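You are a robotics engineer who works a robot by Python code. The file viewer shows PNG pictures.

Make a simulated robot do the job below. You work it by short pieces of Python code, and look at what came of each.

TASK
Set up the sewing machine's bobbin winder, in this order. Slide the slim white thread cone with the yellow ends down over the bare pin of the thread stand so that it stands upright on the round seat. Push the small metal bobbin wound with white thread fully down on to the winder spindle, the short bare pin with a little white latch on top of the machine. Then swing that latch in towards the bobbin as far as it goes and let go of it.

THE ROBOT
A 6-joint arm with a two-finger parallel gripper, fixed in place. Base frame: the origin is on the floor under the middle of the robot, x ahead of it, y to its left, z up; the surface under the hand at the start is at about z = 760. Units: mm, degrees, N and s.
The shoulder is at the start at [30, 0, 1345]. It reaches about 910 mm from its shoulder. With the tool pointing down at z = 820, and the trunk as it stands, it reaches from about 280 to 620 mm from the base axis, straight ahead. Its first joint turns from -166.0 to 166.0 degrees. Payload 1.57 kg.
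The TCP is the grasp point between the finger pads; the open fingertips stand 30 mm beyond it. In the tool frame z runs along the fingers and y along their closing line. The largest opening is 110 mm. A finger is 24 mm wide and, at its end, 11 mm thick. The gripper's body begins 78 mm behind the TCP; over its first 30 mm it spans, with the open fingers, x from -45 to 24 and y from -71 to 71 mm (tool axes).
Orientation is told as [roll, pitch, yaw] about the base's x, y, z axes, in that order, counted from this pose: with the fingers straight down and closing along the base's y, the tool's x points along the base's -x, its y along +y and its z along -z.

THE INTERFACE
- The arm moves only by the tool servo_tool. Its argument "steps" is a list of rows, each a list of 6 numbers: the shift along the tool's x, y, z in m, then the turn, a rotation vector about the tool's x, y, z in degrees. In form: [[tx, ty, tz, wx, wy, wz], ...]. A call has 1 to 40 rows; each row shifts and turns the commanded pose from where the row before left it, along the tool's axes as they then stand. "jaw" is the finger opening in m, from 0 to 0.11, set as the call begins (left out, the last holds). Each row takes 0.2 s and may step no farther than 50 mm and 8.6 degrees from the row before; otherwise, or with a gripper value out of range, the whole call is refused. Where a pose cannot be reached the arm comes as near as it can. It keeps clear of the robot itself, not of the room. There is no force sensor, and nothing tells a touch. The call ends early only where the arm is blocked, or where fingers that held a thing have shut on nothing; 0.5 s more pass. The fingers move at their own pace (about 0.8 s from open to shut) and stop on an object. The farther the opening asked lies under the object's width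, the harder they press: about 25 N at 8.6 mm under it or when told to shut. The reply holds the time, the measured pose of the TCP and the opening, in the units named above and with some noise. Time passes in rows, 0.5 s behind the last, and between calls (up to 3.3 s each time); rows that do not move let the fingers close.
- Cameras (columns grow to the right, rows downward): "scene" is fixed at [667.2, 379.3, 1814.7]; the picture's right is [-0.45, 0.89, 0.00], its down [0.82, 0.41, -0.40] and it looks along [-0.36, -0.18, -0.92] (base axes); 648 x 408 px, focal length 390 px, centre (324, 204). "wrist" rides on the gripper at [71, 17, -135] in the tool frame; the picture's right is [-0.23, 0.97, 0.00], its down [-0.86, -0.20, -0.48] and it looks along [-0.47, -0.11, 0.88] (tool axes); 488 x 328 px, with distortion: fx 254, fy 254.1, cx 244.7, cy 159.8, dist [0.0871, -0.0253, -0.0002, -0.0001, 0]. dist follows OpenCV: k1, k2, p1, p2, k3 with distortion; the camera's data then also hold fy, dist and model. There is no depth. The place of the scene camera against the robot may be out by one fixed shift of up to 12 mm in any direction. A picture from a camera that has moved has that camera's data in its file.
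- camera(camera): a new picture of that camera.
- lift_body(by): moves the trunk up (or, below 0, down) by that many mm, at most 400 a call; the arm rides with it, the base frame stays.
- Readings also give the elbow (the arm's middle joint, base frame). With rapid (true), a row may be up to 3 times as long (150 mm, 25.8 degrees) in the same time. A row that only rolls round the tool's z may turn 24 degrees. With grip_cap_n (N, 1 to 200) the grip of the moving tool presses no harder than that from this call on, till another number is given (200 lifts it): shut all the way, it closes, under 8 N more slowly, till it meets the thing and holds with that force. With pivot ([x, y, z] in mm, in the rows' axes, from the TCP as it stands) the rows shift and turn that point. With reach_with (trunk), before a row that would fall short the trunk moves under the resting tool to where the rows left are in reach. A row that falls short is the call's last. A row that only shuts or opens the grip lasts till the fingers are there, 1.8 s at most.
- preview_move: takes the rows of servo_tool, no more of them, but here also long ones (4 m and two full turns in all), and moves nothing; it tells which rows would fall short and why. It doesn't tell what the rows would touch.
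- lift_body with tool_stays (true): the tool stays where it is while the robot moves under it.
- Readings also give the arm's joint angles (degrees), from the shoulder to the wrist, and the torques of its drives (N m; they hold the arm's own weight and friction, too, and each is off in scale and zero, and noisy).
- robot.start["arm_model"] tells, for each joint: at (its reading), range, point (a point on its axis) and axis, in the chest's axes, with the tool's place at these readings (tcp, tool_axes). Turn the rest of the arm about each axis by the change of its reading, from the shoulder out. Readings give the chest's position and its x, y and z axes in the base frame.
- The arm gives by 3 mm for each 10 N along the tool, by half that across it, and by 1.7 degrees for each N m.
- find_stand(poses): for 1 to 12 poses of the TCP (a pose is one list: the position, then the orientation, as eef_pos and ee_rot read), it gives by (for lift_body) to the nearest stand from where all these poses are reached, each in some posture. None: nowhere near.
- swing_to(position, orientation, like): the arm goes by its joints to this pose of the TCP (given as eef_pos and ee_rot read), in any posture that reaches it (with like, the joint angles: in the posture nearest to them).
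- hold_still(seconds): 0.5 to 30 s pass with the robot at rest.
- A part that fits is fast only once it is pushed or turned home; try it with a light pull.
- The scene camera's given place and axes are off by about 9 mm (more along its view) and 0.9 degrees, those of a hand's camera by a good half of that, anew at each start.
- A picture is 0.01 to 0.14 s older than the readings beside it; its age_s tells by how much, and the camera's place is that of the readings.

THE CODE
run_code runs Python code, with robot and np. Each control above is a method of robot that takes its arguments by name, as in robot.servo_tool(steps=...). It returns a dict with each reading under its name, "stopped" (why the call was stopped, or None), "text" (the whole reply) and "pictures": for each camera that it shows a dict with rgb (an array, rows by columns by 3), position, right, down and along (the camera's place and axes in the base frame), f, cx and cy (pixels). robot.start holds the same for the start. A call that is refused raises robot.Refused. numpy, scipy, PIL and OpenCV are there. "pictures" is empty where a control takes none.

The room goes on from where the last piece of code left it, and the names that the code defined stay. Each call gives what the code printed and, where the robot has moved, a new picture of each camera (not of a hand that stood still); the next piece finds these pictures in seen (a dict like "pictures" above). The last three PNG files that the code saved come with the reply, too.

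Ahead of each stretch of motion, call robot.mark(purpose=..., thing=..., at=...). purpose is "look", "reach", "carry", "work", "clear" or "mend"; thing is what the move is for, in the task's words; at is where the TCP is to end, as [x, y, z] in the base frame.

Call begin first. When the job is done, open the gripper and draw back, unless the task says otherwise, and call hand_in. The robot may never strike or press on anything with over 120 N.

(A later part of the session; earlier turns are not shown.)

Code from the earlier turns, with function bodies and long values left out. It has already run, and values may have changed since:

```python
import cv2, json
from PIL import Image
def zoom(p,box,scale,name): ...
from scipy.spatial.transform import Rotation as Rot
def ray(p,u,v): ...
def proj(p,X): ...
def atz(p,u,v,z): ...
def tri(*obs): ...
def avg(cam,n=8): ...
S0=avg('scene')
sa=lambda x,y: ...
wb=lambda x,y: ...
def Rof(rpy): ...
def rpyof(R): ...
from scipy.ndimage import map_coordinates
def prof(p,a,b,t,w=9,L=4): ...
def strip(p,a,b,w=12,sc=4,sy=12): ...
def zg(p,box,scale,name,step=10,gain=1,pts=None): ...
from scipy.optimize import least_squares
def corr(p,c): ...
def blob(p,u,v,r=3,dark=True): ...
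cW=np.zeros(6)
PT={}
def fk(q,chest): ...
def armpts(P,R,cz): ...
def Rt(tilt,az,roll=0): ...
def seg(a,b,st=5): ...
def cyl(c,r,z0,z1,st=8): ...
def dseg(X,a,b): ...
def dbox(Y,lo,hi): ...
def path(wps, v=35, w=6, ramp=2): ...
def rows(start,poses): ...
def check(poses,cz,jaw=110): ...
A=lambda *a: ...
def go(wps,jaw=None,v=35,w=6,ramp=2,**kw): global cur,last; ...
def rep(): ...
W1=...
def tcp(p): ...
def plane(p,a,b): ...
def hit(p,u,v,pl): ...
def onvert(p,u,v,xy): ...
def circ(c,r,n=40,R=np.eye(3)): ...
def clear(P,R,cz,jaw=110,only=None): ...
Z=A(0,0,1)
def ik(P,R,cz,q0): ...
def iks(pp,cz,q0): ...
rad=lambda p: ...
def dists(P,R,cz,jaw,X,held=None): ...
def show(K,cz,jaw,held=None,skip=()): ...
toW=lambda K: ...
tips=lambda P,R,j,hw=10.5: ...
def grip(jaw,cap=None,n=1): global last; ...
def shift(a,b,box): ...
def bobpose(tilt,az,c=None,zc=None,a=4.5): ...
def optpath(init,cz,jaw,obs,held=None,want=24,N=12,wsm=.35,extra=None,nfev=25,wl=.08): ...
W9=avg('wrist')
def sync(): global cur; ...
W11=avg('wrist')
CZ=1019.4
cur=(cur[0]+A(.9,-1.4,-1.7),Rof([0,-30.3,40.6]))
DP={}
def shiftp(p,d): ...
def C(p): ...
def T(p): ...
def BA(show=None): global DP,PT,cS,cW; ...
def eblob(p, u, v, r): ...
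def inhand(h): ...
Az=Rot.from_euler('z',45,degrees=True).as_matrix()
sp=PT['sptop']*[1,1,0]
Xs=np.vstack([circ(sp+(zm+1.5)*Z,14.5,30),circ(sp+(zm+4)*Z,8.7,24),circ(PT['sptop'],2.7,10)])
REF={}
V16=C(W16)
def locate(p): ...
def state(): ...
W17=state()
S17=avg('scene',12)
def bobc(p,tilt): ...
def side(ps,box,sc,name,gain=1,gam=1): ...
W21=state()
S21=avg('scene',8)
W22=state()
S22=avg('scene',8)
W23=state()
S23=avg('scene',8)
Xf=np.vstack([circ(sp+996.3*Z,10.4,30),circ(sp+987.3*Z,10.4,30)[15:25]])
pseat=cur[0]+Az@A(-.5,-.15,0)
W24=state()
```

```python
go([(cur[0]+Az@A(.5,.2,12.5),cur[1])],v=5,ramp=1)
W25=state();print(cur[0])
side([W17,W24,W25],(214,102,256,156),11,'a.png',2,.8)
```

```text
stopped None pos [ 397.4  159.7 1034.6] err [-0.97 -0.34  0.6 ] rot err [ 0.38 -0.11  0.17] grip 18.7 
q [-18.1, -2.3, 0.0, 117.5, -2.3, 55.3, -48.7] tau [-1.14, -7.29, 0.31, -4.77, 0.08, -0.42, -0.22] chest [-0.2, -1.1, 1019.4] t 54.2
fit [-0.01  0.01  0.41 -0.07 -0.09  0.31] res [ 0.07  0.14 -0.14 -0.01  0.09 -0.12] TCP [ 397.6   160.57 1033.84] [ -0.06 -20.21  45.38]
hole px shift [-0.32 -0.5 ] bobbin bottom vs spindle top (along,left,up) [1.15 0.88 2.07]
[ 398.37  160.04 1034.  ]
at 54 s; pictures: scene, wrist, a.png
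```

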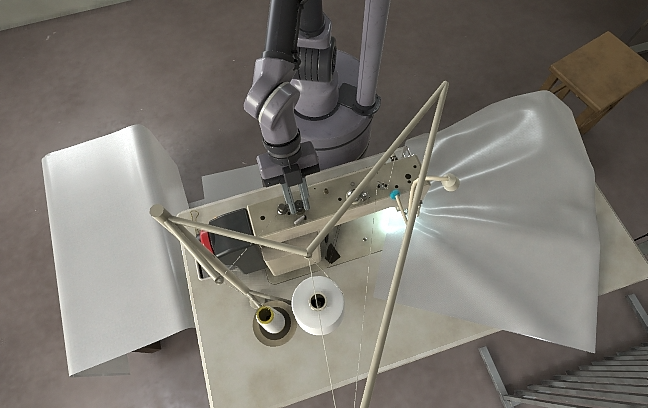

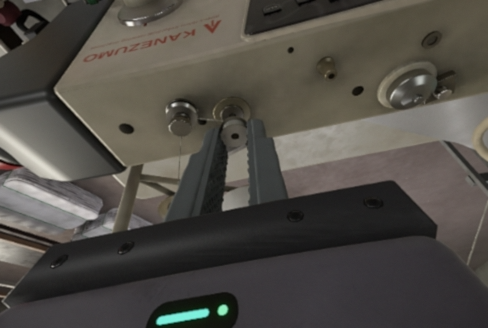

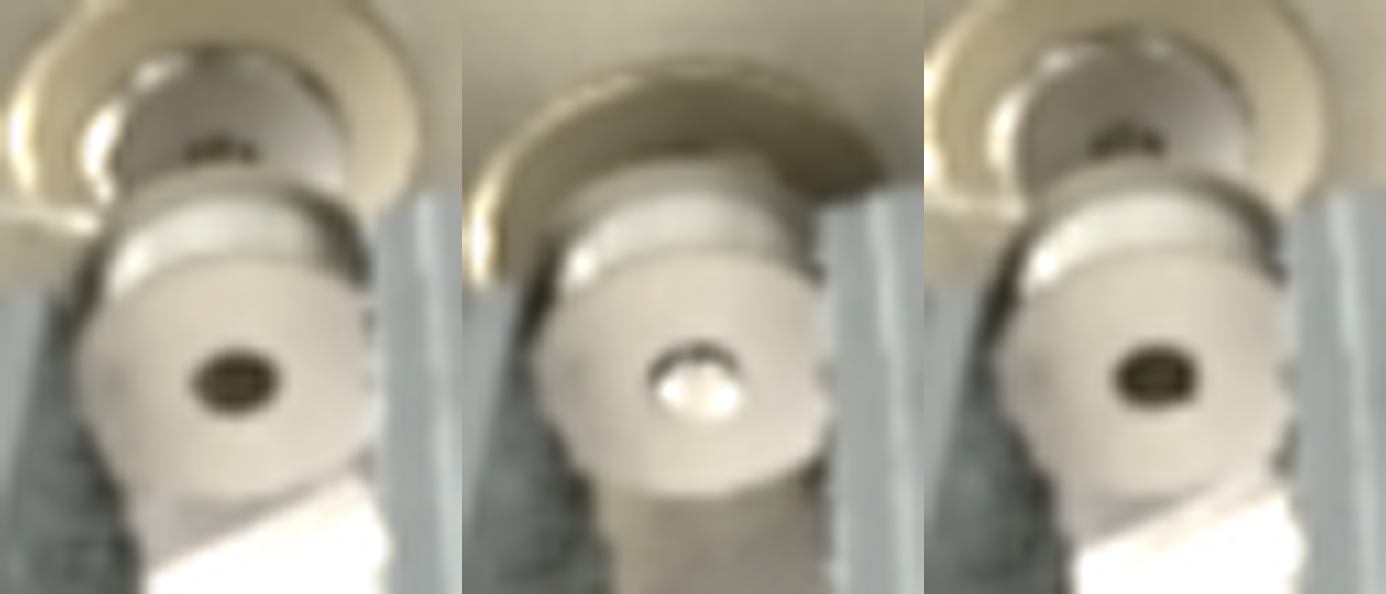

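```python
p0=cur[0].copy()
go([(p0+Az@A(.1,-.7,-1.3),cur[1]),(p0+Az@A(.1,-.7,-9),cur[1])],v=2,ramp=1)
W26=state();print(cur[0])
side([W17,W25,W26],(214,102,256,156),11,'a.png',2,.8)
```

```text
stopped None pos [ 398.9  160.7 1024.6] err [-0.04  1.08 -0.4 ] rot err [ 0.38 -0.11  0.17] grip 18.7 
q [-18.0, -1.6, 0.0, 118.4, -1.3, 53.4, -48.7] tau [-1.52, -8.24, 0.29, -4.7, -0.05, -0.4, -0.2] chest [-0.2, -1.1, 1019.4] t 55.6
fit [ 0.15 -0.37  0.23 -0.11 -0.13  0.32] res [ 0.07  0.18 -0.11 -0.07  0.04 -0.1 ] TCP [ 399.1   160.03 1024.85] [  0.01 -20.11  45.4 ]
hole px shift [-0.38 -0.33] bobbin bottom vs spindle top (along,left,up) [ 1.77 -0.53 -6.93]
[ 398.94  159.62 1025.  ]
at 56 s; pictures: scene, wrist, a.png
```

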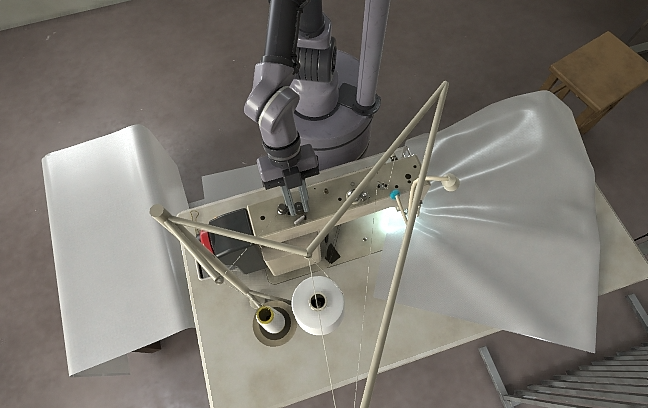

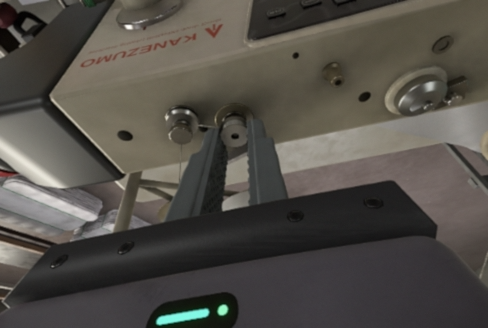

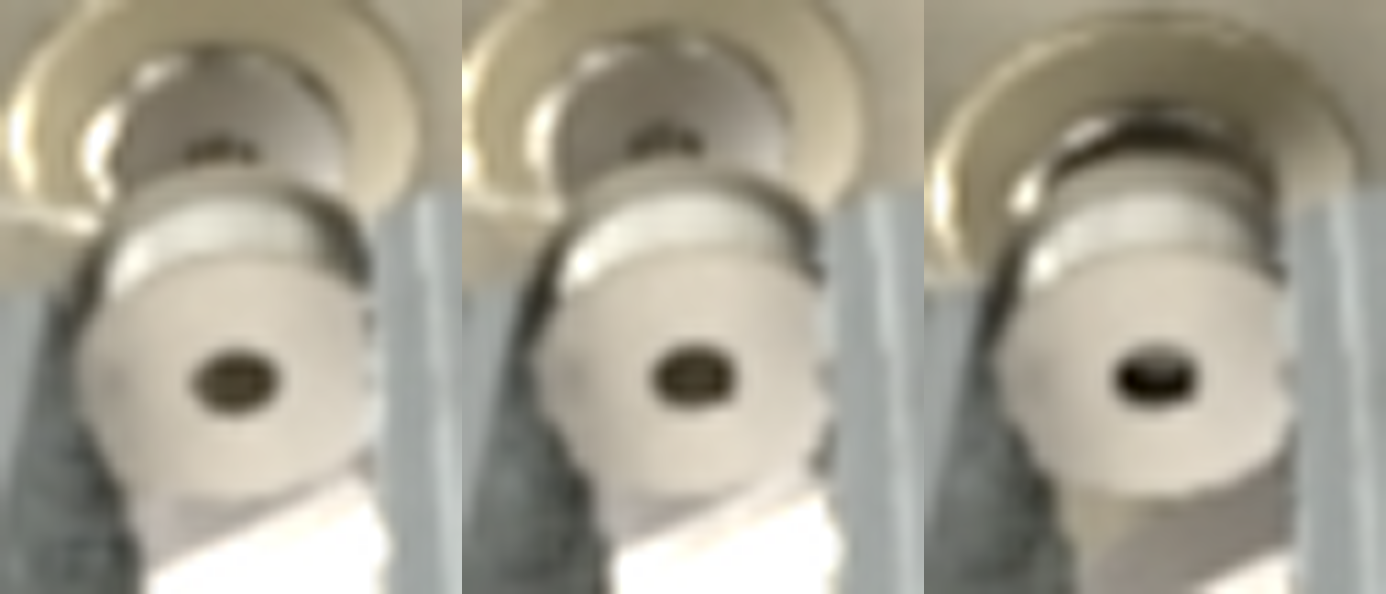

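```python
p0=cur[0].copy()
go([(p0+Az@A(-.5,.35,-5),cur[1]),(p0+Az@A(-1.1,.35,-13.5),cur[1])],v=2.2,ramp=1)
W27=state();print(cur[0])
side([W23,W26,W27],(214,102,256,156),11,'a.png',2,.8)
zg(W27,(180,95,280,175),12,'c.png',5,1.8,pts=proj(C(W27),Xf))
```

```text
stopped None pos [ 398.2  161.2 1018. ] err [0.29 2.11 6.5 ] rot err [ 0.39 -0.53  0.17] grip 18.9 
q [-18.1, -1.5, 0.0, 119.8, -0.1, 51.2, -48.7] tau [-1.05, -0.03, 0.44, 3.31, -1.01, 0.91, -0.21] chest [-0.5, 0.4, 1019.4] t 57.4
fit [ 1.62  0.43  0.92 -0.06 -0.09  0.26] res [ 0.05  0.1  -0.13  0.04  0.09 -0.13] TCP [ 397.78  160.36 1018.92] [ -0.19 -20.68  45.49]
hole px shift [-0.4  -1.19] bobbin bottom vs spindle top (along,left,up) [  1.39   0.54 -12.82]
[ 397.91  159.09 1011.5 ]
at 57 s; pictures: scene, wrist, a.png, c.png
```

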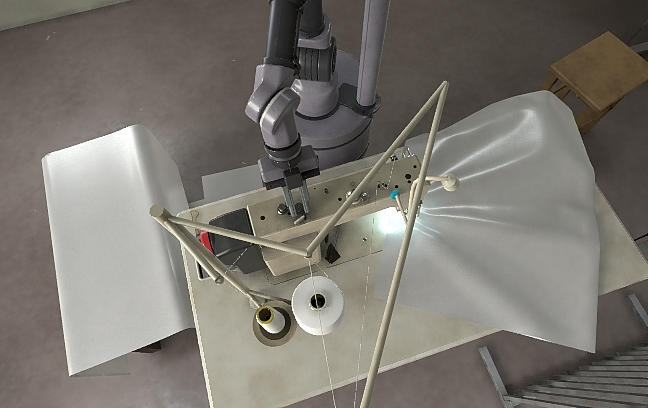

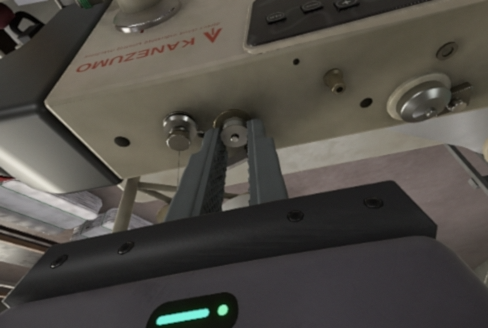

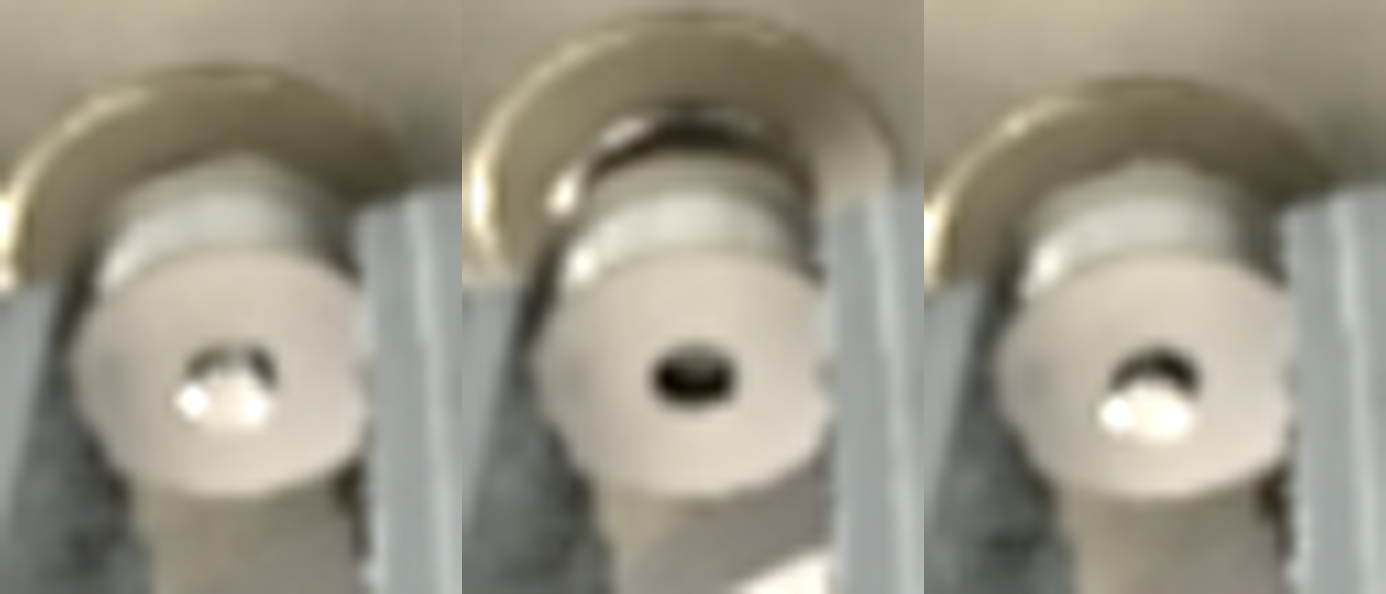

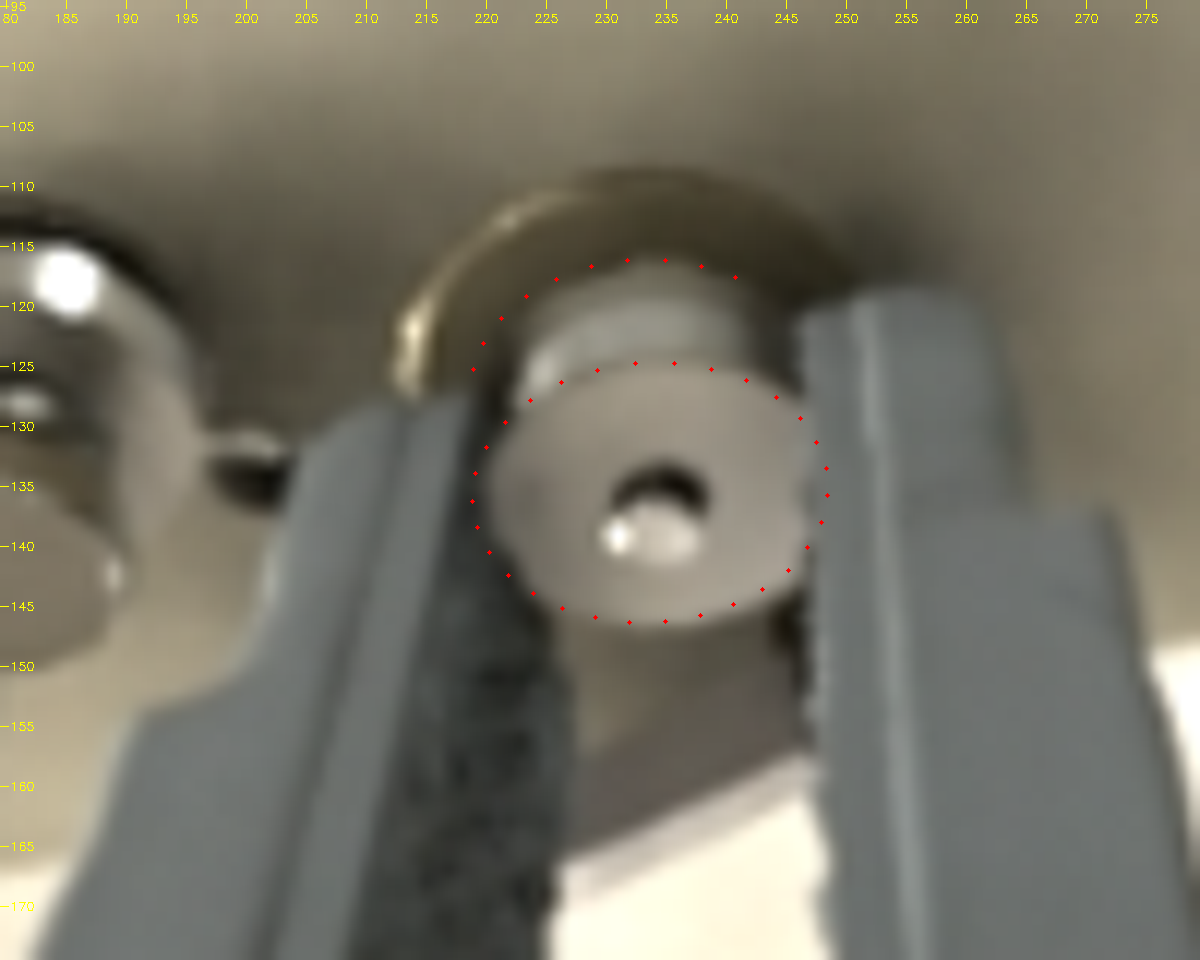

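```python
robot.mark(purpose='clear',thing='small metal bobbin',at=[400,163,1039])
p1=cur[0]+Az@A(.5,.2,0);p1[2]=1018.6
go([(p1,cur[1])],v=4,ramp=0)
grip(25)
go([(p1+12*Z,cur[1]),(p1+A(2,3,20),cur[1])],v=9,ramp=1)
W28=avg('wrist');locate(W28);S28=avg('scene',8)
pv=tri((C(W11),118,50.5),(C(W9),177.8,21),(C(W1),202.2,104.7))[0];pb=tri((C(W11),125.5,44.5),(C(W9),178,10),(C(W1),202.8,100.5))[0]
lr=tri((C(W11),111,49.5),(C(W9),171.5,21.5),(C(W1),199.5,105.7))[0];print(pv,pb,lr,PT['ltip'])
for p,qs in[(W11,[(107.3,47),(114.8,52),(86.5,86.8),(93.3,91)]),(W9,[(168.3,19.5),(175.5,24),(147.3,58.8),(153.5,62.3)])]: print([atz(C(p),*q,997.3)[:2] for q in qs])
zg(W28,(180,80,290,175),11,'a.png',5,1.8,pts=proj(C(W28),np.vstack([Xf,pv,lr,PT['ltip']])));zg(S28,(270,185,330,235),18,'b.png',5,1.3)
```

```text
stopped None pos [ 398.5  161.3 1018.1] err [ 0.37  1.72 -0.5 ] rot err [ 0.31 -0.18  0.13] grip 18.6 
q [-18.1, -1.4, 0.0, 119.4, -0.6, 51.9, -48.6] tau [-2.01, -6.79, 0.48, -4.16, -0.15, -0.38, -0.2] chest [-0.5, -0.2, 1019.1] t 58.0
stopped None pos [ 397.8  161.  1016.9] err [-0.33  1.42 -1.7 ] rot err [-0.11  0.11  0.1 ] grip 24.6 
q [-18.4, -1.2, 0.0, 119.2, -1.2, 52.2, -48.1] tau [-1.77, -7.64, 0.41, -4.51, -0.04, -0.33, -0.19] chest [-0.5, -0.2, 1019.3] t 58.7
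stopped None pos [ 399.8  163.  1036.6] err [-0.33  0.42 -2.  ] rot err [-0.18  0.18  0.1 ] grip 24.6 
q [-18.6, -2.0, 0.0, 116.2, -3.4, 56.6, -48.0] tau [-1.7, -7.55, 0.57, -4.6, 0.08, -0.47, -0.23] chest [-0.5, -0.1, 1019.3] t 59.8
fit [-0.72 -0.81 -0.97 -0.08 -0.07  0.28] res [ 0.07  0.13 -0.13 -0.03  0.07 -0.09] TCP [ 399.42  162.31 1037.52] [ -0.1  -19.72  45.4 ]
[414.6 185.  994.8] [414.7 184.7 983.4] [414.8 182.2 996.6] [437.09 172.15 998.24]
[array([413.85, 180.84]), array([415.17, 184.01]), array([436.89, 170.26]), array([438.32, 173.26])]
[array([414.3 , 180.77]), array([415.54, 184.19]), array([437.01, 170.53]), array([438.32, 173.64])]
at 60 s; pictures: scene, wrist, a.png, b.png
```

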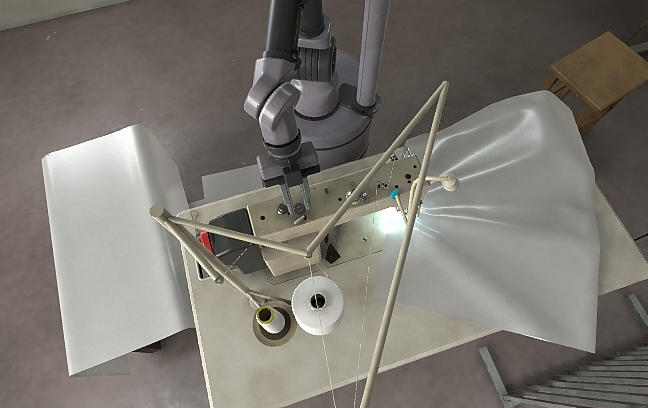

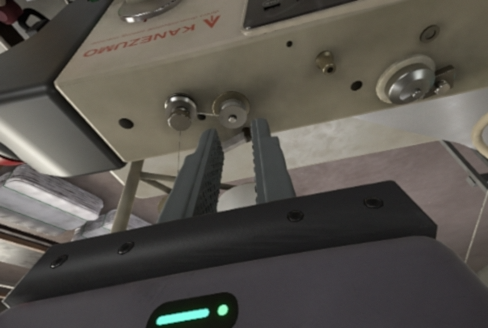

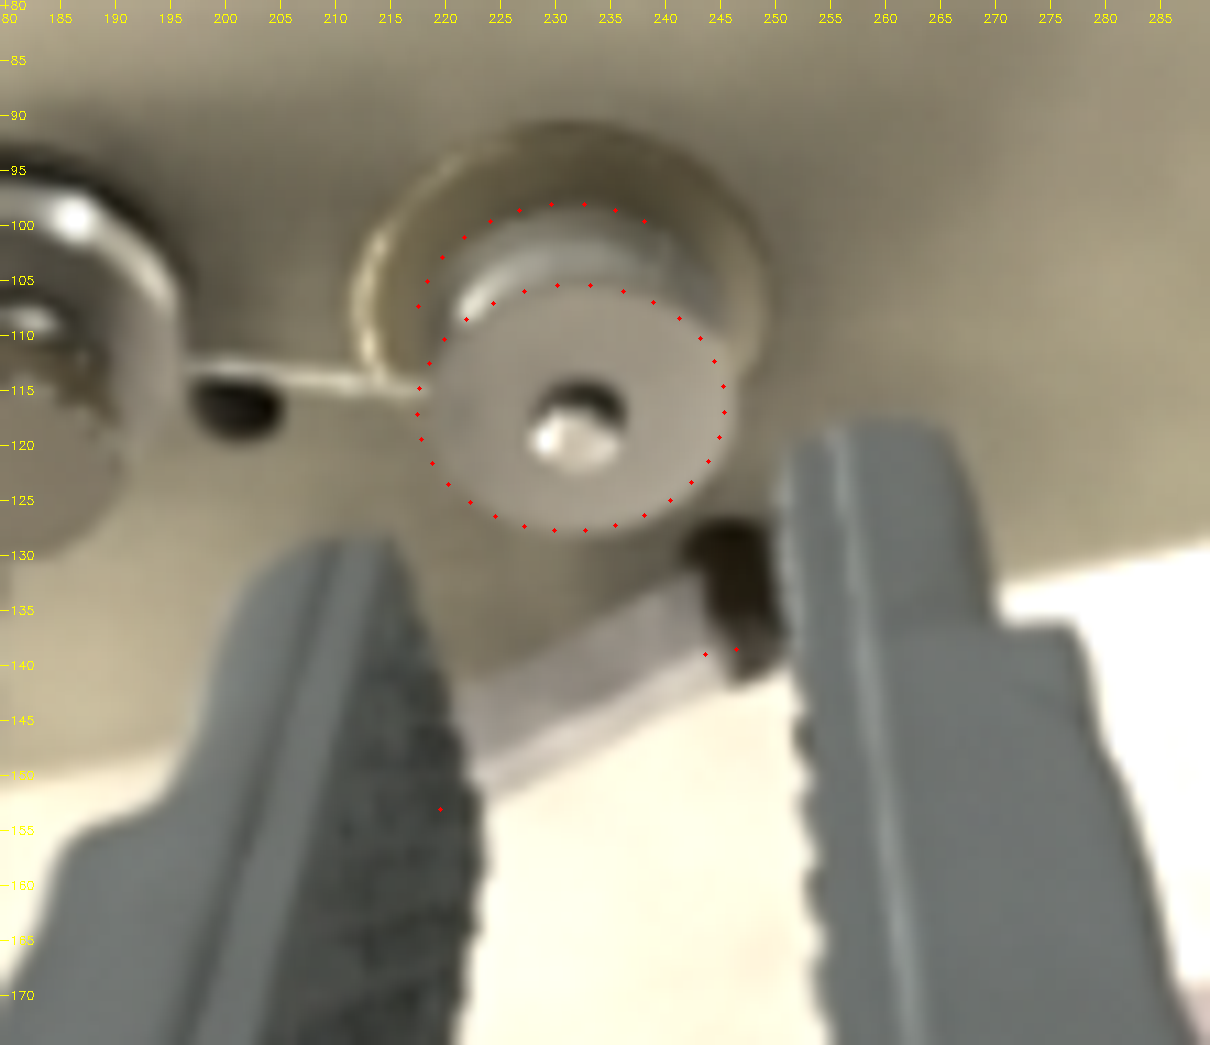

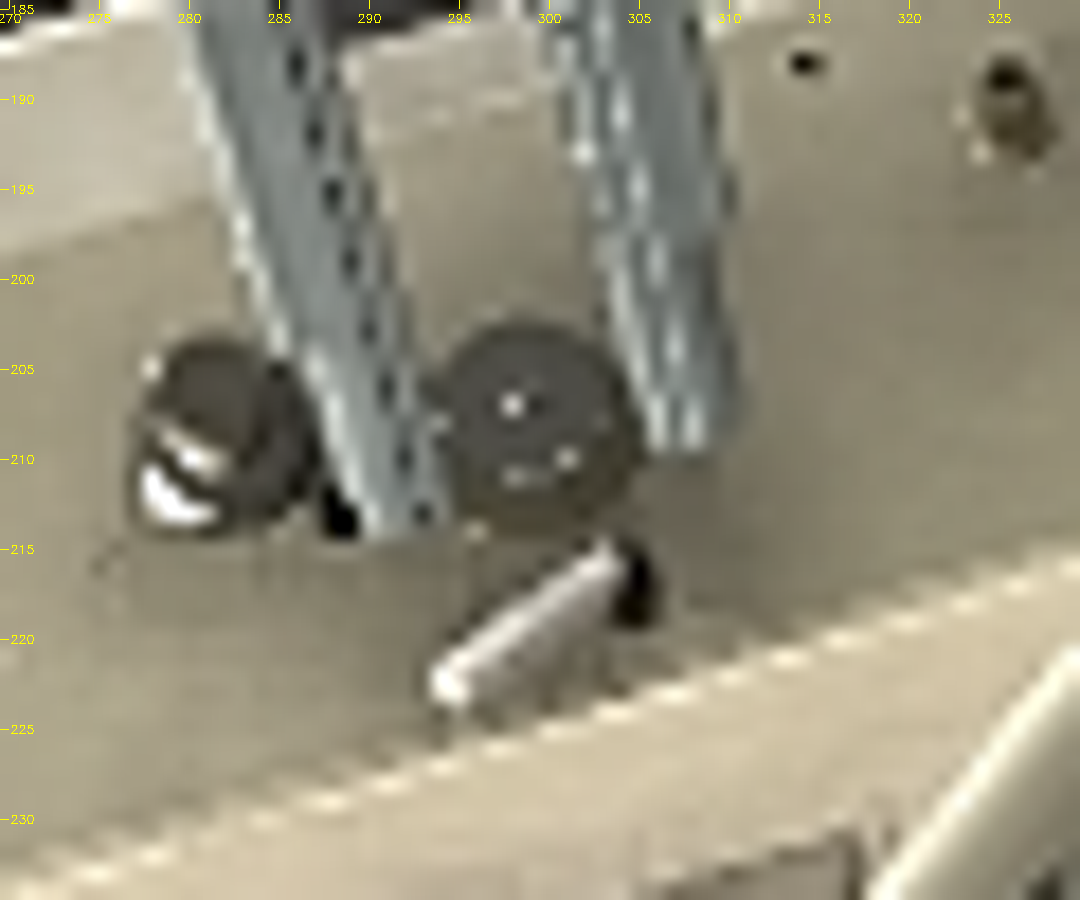

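```python
cur=T(W28);RL=cur[1];cT=A(11.5,10.5,23);pv=A(414.65,184.9,997)
def lp(az,r=19,dz=0): return pv+r*A(np.cos(np.radians(az)),np.sin(np.radians(az)),0)+dz*Z-RL@cT
L0=lp(-45)+Az@A(13,0,0);print(L0,lp(-68))
robot.mark(purpose='reach',thing='little white latch',at=[round(float(x)) for x in L0])
go([(L0+Az@A(-12,3,17),RL),(L0+Az@A(0,0,10),RL),(L0,RL)],jaw=0,v=10,ramp=1)
W29=avg('wrist');locate(W29)
def bar(az):
    Rb=Rot.from_euler('z',az,degrees=True).as_matrix();return np.array([pv+Rb@[l,o,.3] for l in(1,7,13,19,26.2) for o in(-.45,-3.9)])
zg(W29,(170,60,290,160),10,'a.png',5,1.8,pts=proj(C(W29),np.vstack([bar(-24.7),T(W29)[0]+RL@cT])))
```

```text
[ 446.87  175.49 1022.55] [ 431.36  162.12 1022.55]
stopped None pos [ 446.5  175.9 1023.8] err [-0.37  0.41  1.25] rot err [ 0.2  -0.19 -0.3 ] grip 0.0 
q [-18.1, 6.6, 0.0, 108.9, -2.4, 55.0, -48.6] tau [-2.09, -10.92, 0.47, -4.66, -0.06, -0.45, -0.18] chest [-0.5, -0.3, 1019.3] t 61.9
fit [-0.08  0.27 -0.15 -0.   -0.11  0.08] res [ 0.2   0.23 -0.   -0.51 -0.18  0.43] TCP [ 447.33  175.33 1023.99] [ -0.2  -20.09  45.37]
at 62 s; pictures: scene, wrist, a.png
```

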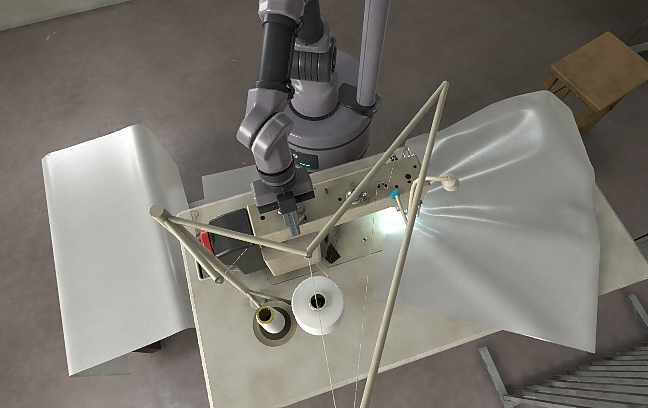

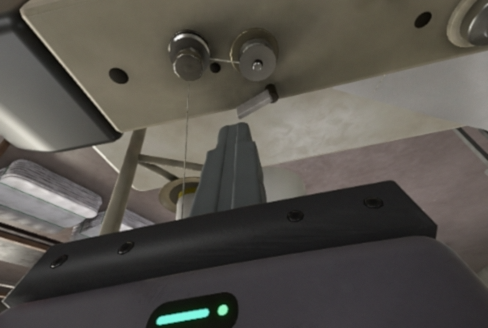

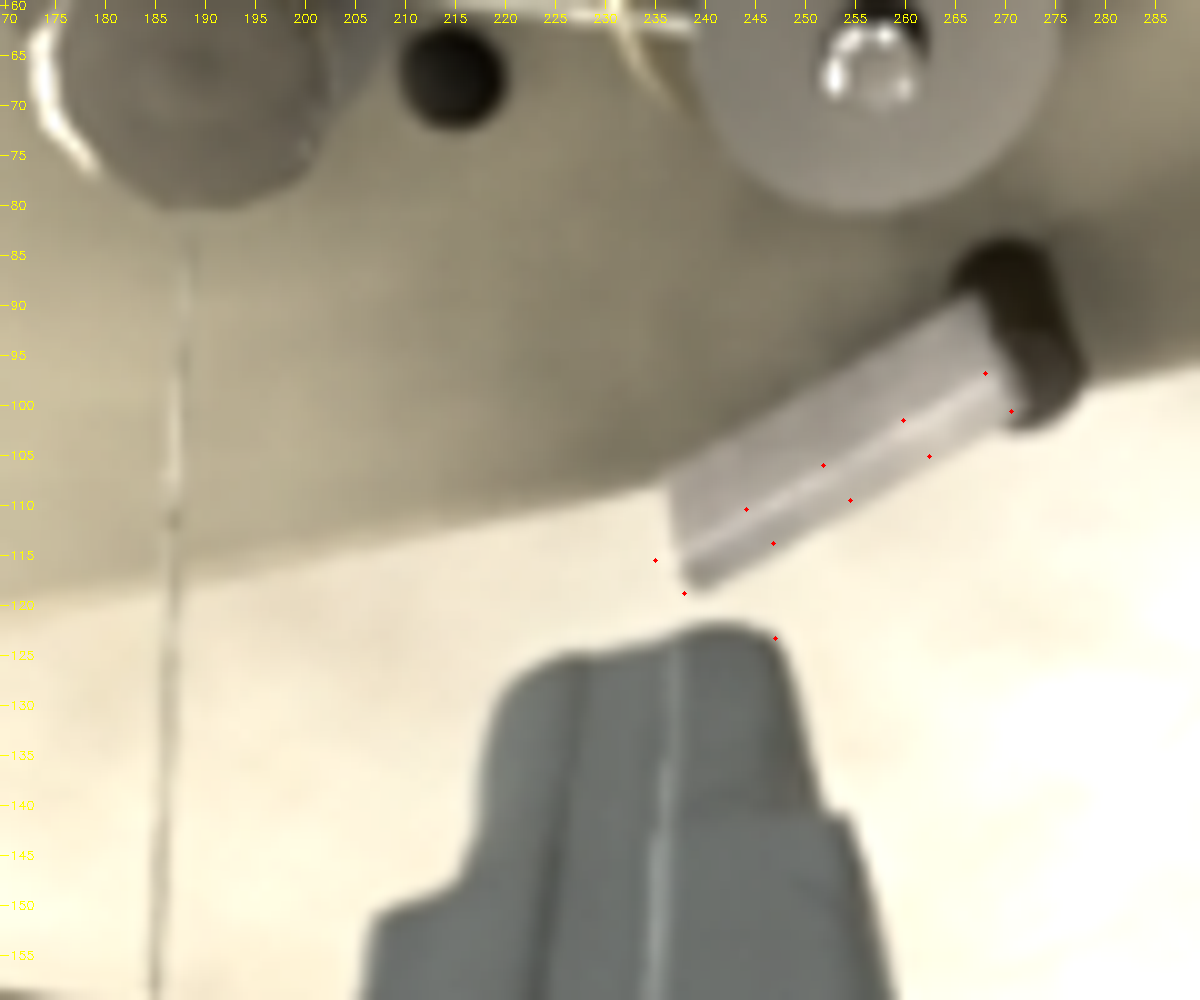

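```python
robot.mark(purpose='work',thing='little white latch',at=[round(float(x)) for x in lp(-92,17,-2)])
go([(lp(-45,17.5,-2)+Az@A(8,0,0),RL),(lp(-45,17,-2),RL),(lp(-60,17,-2),RL),(lp(-75,17,-2),RL)],v=4,ramp=1)
W30=avg('wrist');locate(W30);S30=avg('scene',8)
zg(W30,(195,70,295,155),12,'a.png',5,1.8,pts=proj(C(W30),np.vstack([bar(-70),T(W30)[0]+RL@cT])));zg(S30,(270,185,330,235),18,'b.png',5,1.3)
```

```text
stopped None pos [ 430.1  165.4 1021.5] err [1.46 2.09 0.95] rot err [ 0.27 -0.4  -0.24] grip 0.0 
q [-17.3, 3.4, 0.0, 113.4, -1.5, 53.5, -49.4] tau [-1.01, -9.46, 0.31, -3.66, -0.14, 0.04, -0.29] chest [-0.2, -0.1, 1019.3] t 63.6
fit [ 1.32  1.26  0.77 -0.45  0.22  0.03] res [-0.75 -0.6   0.31  2.07  0.33 -1.96] TCP [ 430.7   165.71 1021.25] [ -0.45 -19.67  45.27]
at 64 s; pictures: scene, wrist, a.png, b.png
```

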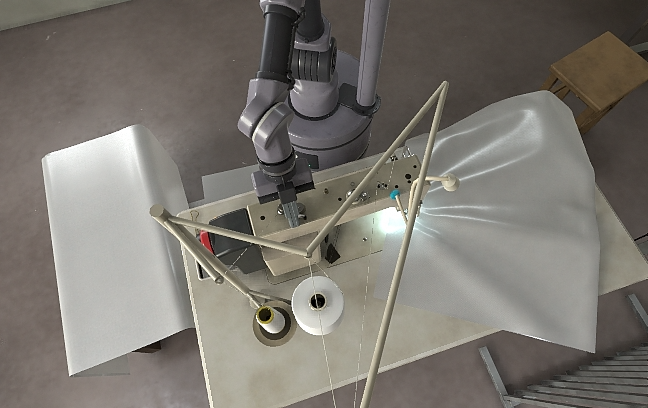

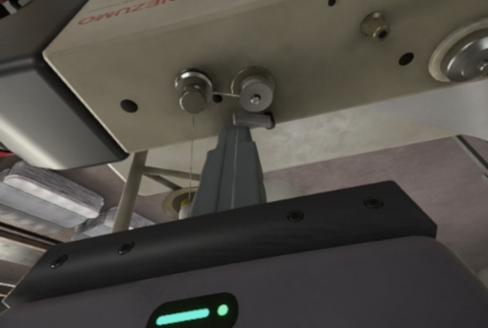

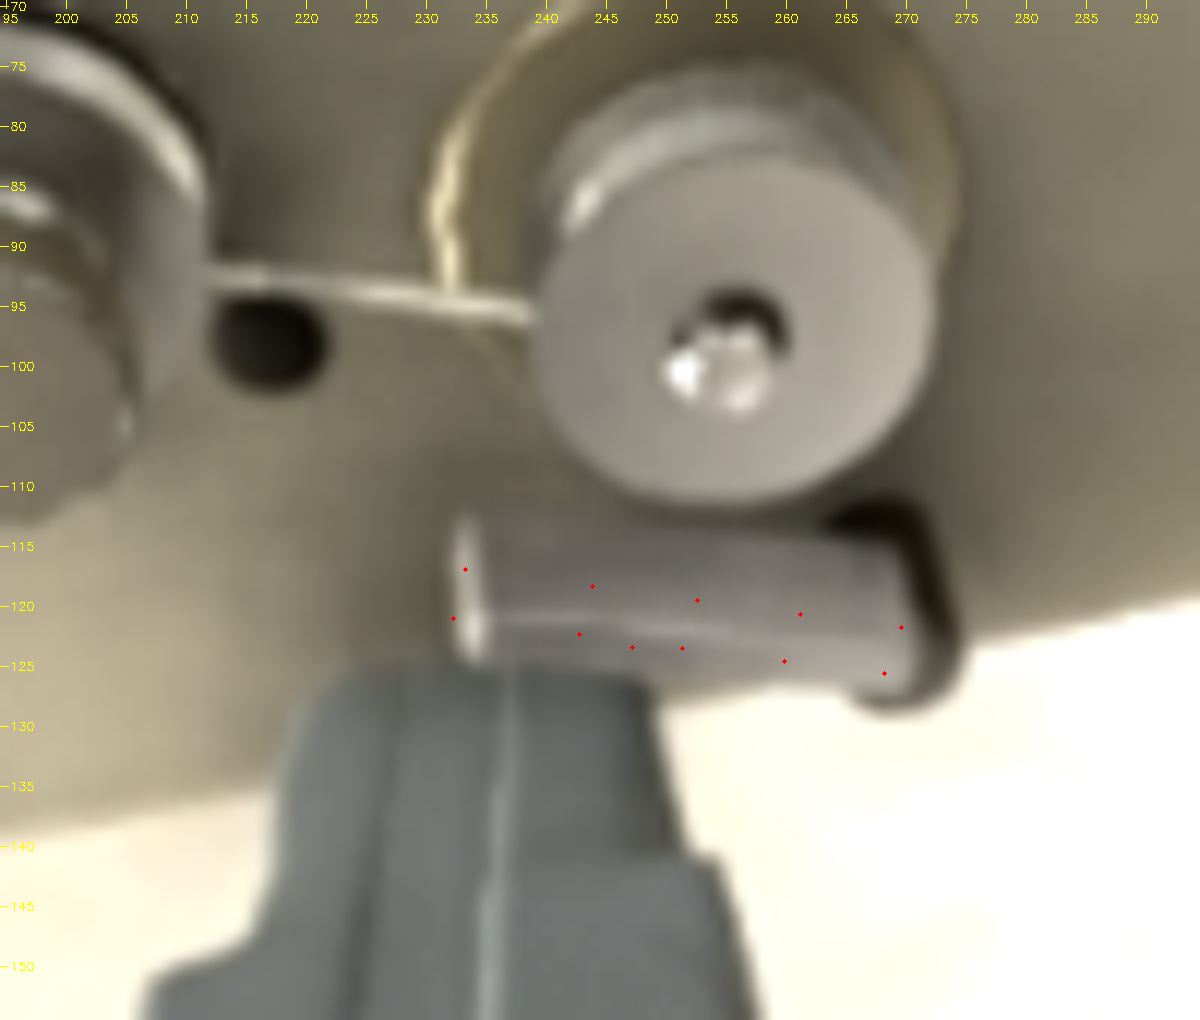

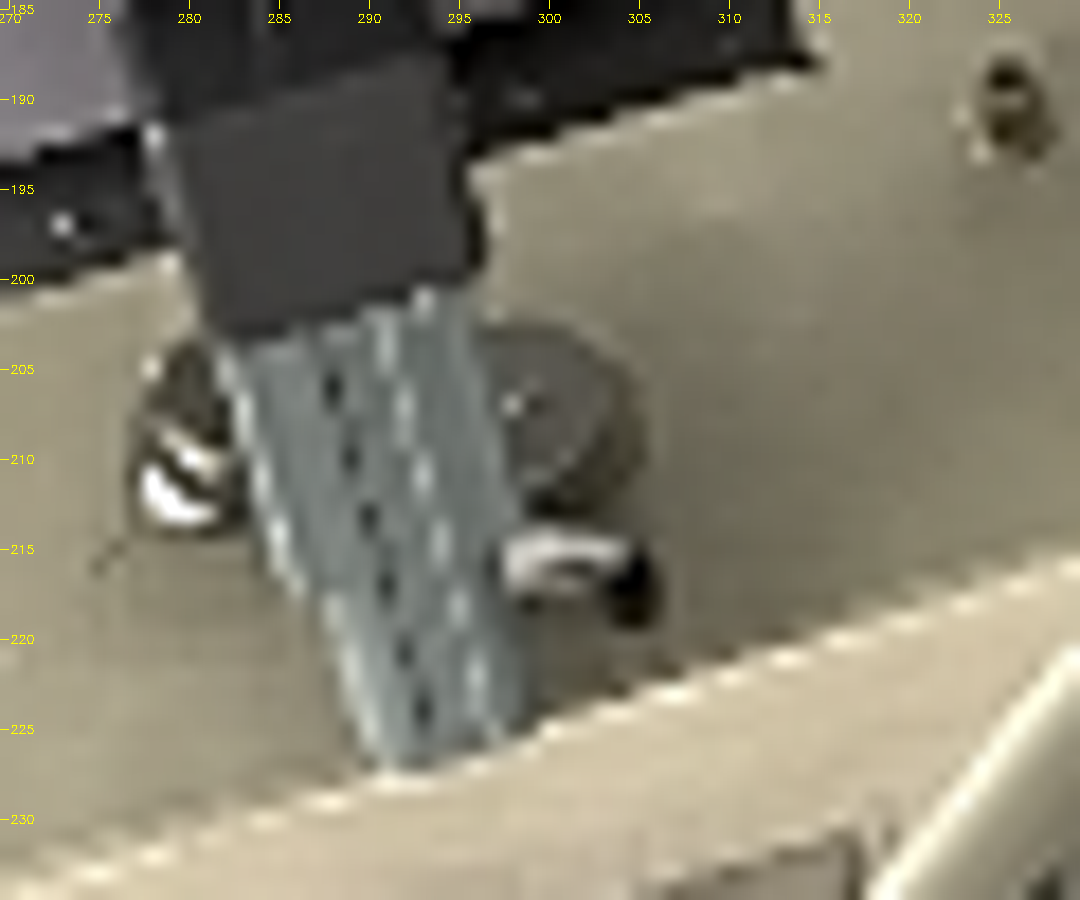

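```python
h5=REF.pop('h5')
def locate(p):
    c0=corr(p,cW);obs=[]
    for n,(X,r) in REF.items():
        k=np.linalg.norm(X-V16['position'])/np.linalg.norm(X-c0['position']);e=eblob(p,*proj(c0,X),r*k+3);e=eblob(p,*e,r*k+2);obs.append((X,e))
    f=lambda d:np.r_[np.concatenate([(proj(corr(shiftp(p,d),cW),X)-e)/.12 for X,e in obs]),d/[1.2,1.2,1.2,.08,.08,.08]]
    o=least_squares(f,np.zeros(6));DP[id(p)]=o.x;P,R=T(p)
    print('fit',o.x,'res',o.fun[:4]*.12,'TCP',P,rpyof(R),'lag',P-cur[0]);return P,R
def topview(ps,name,z=997.3,sc=9):
    ims=[]
    for p in ps:
        gx,gy=np.meshgrid(np.arange(386,440,1/sc),np.arange(195,140,-1/sc));uv=proj(C(p),np.c_[gx.ravel(),gy.ravel(),gx.ravel()*0+z])
        im=np.dstack([map_coordinates(p['rgb'][...,k],[uv[:,1],uv[:,0]],order=3).reshape(gx.shape) for k in range(3)]);im=np.ascontiguousarray(np.clip(im*2.2,0,255).astype(np.uint8))
        for a in range(-20,-101,-10):
            q=pv+Rot.from_euler('z',a,degrees=True).apply([27.5,-2.2,0]);x,y=int((q[0]-386)*sc),int((195-q[1])*sc);cv2.circle(im,(x,y),2,(255,0,0),-1);cv2.putText(im,str(-a),(x,y+16),0,.4,(255,255,0),1)
        ims.append(im)
    Image.fromarray(np.hstack(ims)).save(name)
locate(W29);locate(W30)
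go([(lp(-85,17,-2),RL)],v=1.6,ramp=0)
W31=avg('wrist');locate(W31)
topview([W29,W30,W31],'a.png')
```

```text
fit [ 0.28  0.45 -0.12 -0.02 -0.03  0.07] res [ 0.01  0.03 -0.01 -0.03] TCP [ 447.55  175.47 1023.87] [ -0.15 -20.02  45.34] lag [18.9  12.15  3.32]
fit [ 0.23 -0.51  0.04 -0.12 -0.11  0.24] res [ 0.02  0.13 -0.02 -0.12] TCP [ 429.95  164.85 1021.44] [ -0.45 -20.13  45.48] lag [1.31 1.54 0.89]
stopped None pos [ 429.7  165.3 1019.7] err [ 3.97  2.5  -0.85] rot err [ 0.34 -0.47 -0.24] grip 0.0 
q [-17.4, 3.0, 0.0, 113.9, -1.3, 53.1, -49.3] tau [-2.74, -9.75, 0.56, -1.67, 0.22, 1.4, -0.17] chest [1.5, -1.0, 1018.2] t 64.1
fit [-0.6   0.43  0.66 -0.07 -0.07  0.17] res [ 0.01  0.09 -0.01 -0.08] TCP [ 428.9   164.3  1021.11] [ -0.39 -20.37  45.41] lag [3.17 1.5  0.56]
at 64 s; pictures: scene, wrist, a.png
```

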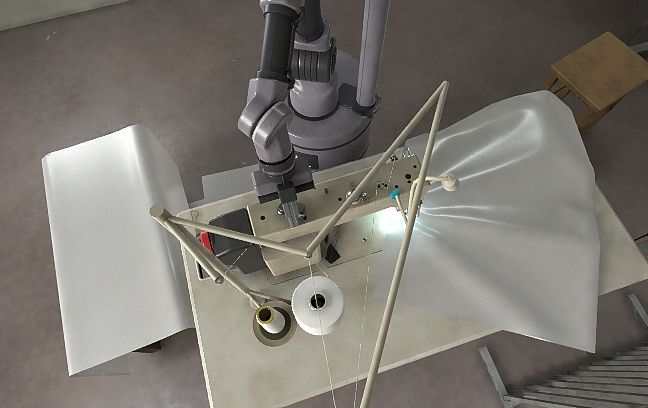

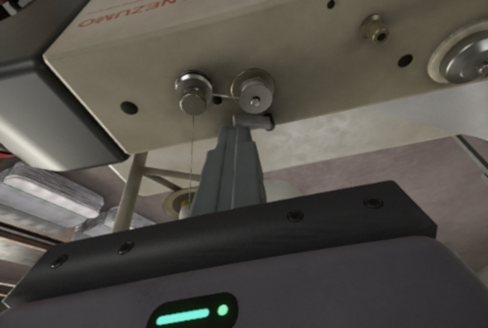

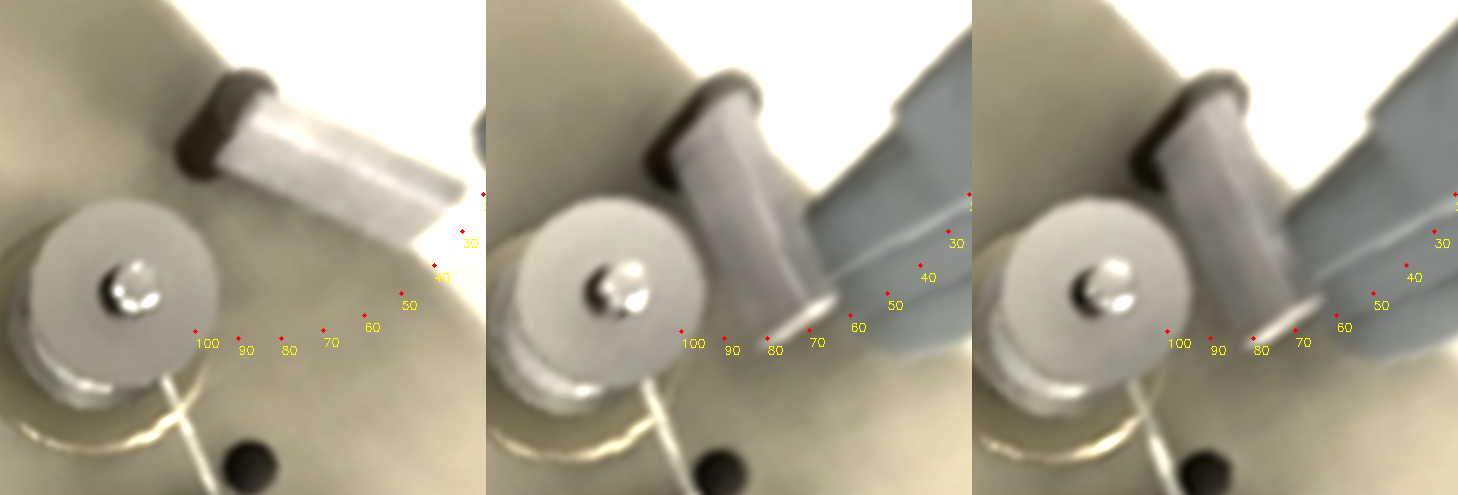

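```python
robot.mark(purpose='clear',thing='little white latch',at=[380,160,1130])
p0=cur[0].copy()
go([(p0+A(8,4.5,1.5),RL),(p0+A(9,6,14),RL),(p0+A(2,5,36),RL)],v=9,ramp=1)
W32=avg('wrist');locate(W32);S32=avg('scene',8)
topview([W29,W31,W32],'a.png');zg(W32,(190,40,300,135),11,'b.png',5,1.7,pts=proj(C(W32),Xf))
```

```text
stopped None pos [ 426.2  169.2 1057.7] err [-1.53  1.4   1.15] rot err [ 0.27 -0.26 -0.2 ] grip 0.0 
q [-18.0, 1.7, 0.0, 108.6, -5.2, 61.0, -49.1] tau [-1.38, -8.41, 0.55, -5.03, -0.03, -0.34, -0.28] chest [-0.1, -0.3, 1018.6] t 65.8
fit [ 0.3   0.42 -0.21 -0.05 -0.05  0.13] res [ 0.02  0.07 -0.02 -0.07] TCP [ 428.03  168.98 1056.93] [ -0.26 -20.03  45.35] lag [0.3  1.18 0.38]
at 66 s; pictures: scene, wrist, a.png, b.png
```

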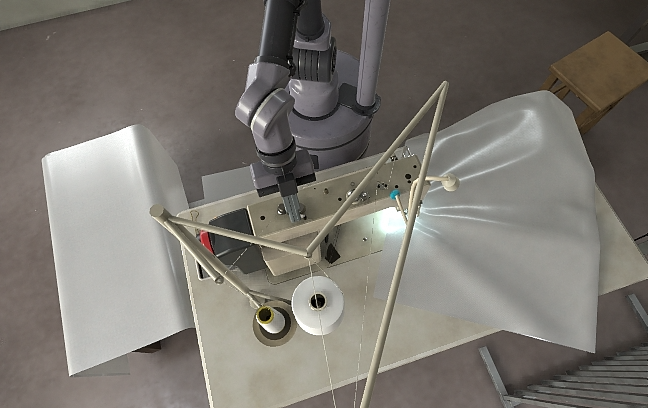

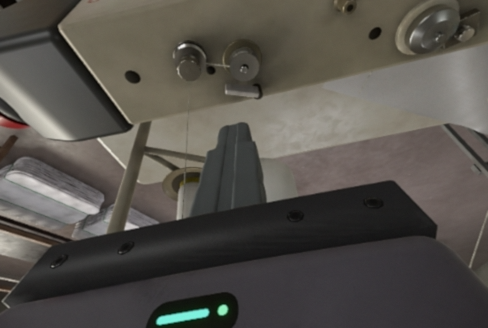

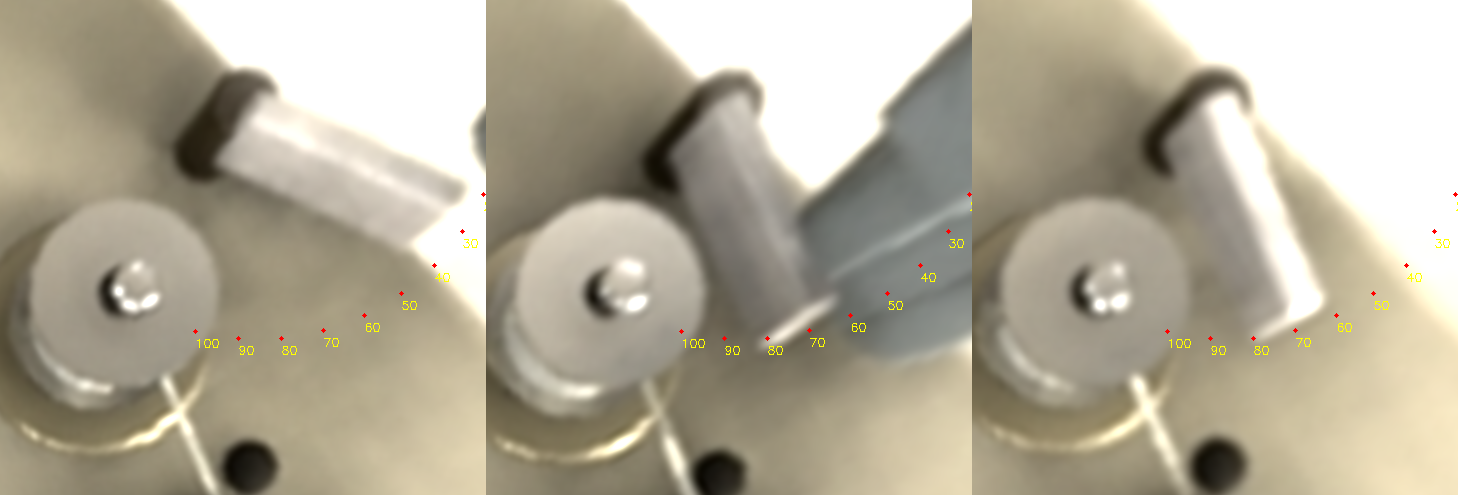

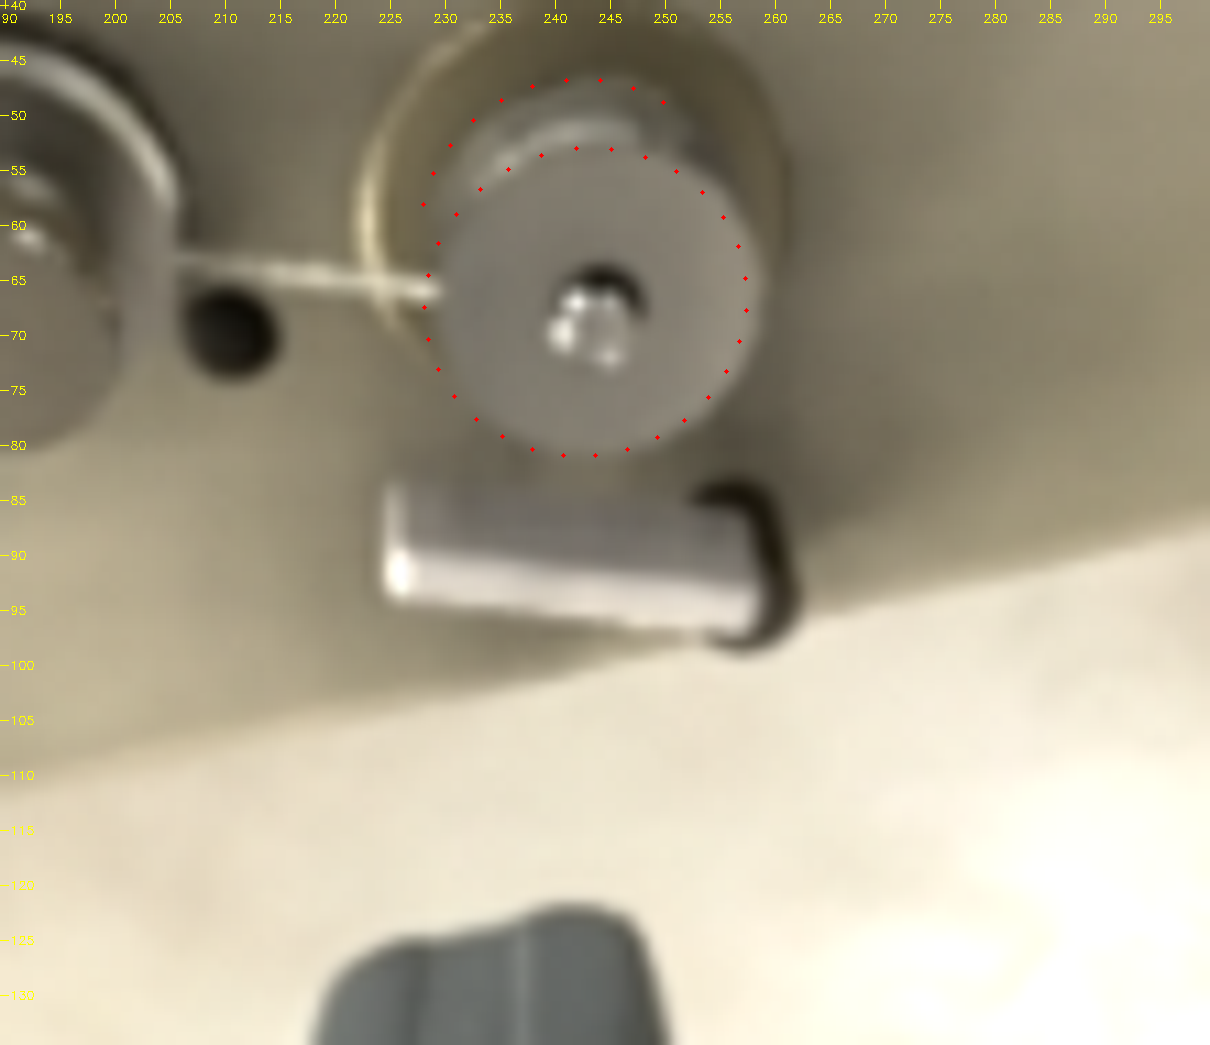

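```python
wp=[(A(380,160,1130),Rt(22,35))]
pp=path([cur]+wp,25,5);check(pp[2:],CZ,80)
t=robot.preview_move(steps=rows(cur,pp))['text'];print(t)
if 'would fall short' not in t:
    go(wp,jaw=80,v=25,w=5)
    W33=avg('wrist');S33=avg('scene',8);locate(W33)
    zg(W33,(60,0,400,250),4,'a.png',20,1.4);side([S0,S33],(230,170,390,380),4.5,'b.png');topview([W32,W33],'c.png')
```

```text
4 {'rods': (187, 'wj', 1), 'pole': (144, 'fing', 0), 'big': (147, 'fing', 0), 'thread': (104, 'fing', 1), 'lamp': (170, 'fing', 3), 'mach': (74, 'fing', 0), 'knobs': (51, 'fing', 0), 'thread2': (185, 'fing', 0), 'cone': (184, 'fing', 0), 'seat': (203, 'fing', 0), 'pin': (202, 'fing', 0), 'bbox': (150, 'fing', 0), 'thread3': (10, 'fing', 0), 'reach': (216, '', 3)}
every row is in reach
stopped None pos [ 380.7  159.  1130.4] err [ 0.7 -1.   0.4] rot err [ 0.1  -0.3  -0.24] grip 80.0 
q [-21.5, -10.1, 0.0, 108.0, -14.0, 71.1, -34.8] tau [-1.35, -5.42, 0.35, -5.26, -0.11, -0.44, -0.21] chest [0.1, -0.3, 1018.6] t 67.5
fit [-0.8   0.62 -0.49 -0.02 -0.01  0.09] res [ 0.03  0.05 -0.02 -0.05] TCP [ 379.38  159.99 1130.48] [ -0.15 -22.21  34.95] lag [-0.62 -0.01  0.48]
at 67 s; pictures: scene, wrist, a.png, b.png, c.png
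```

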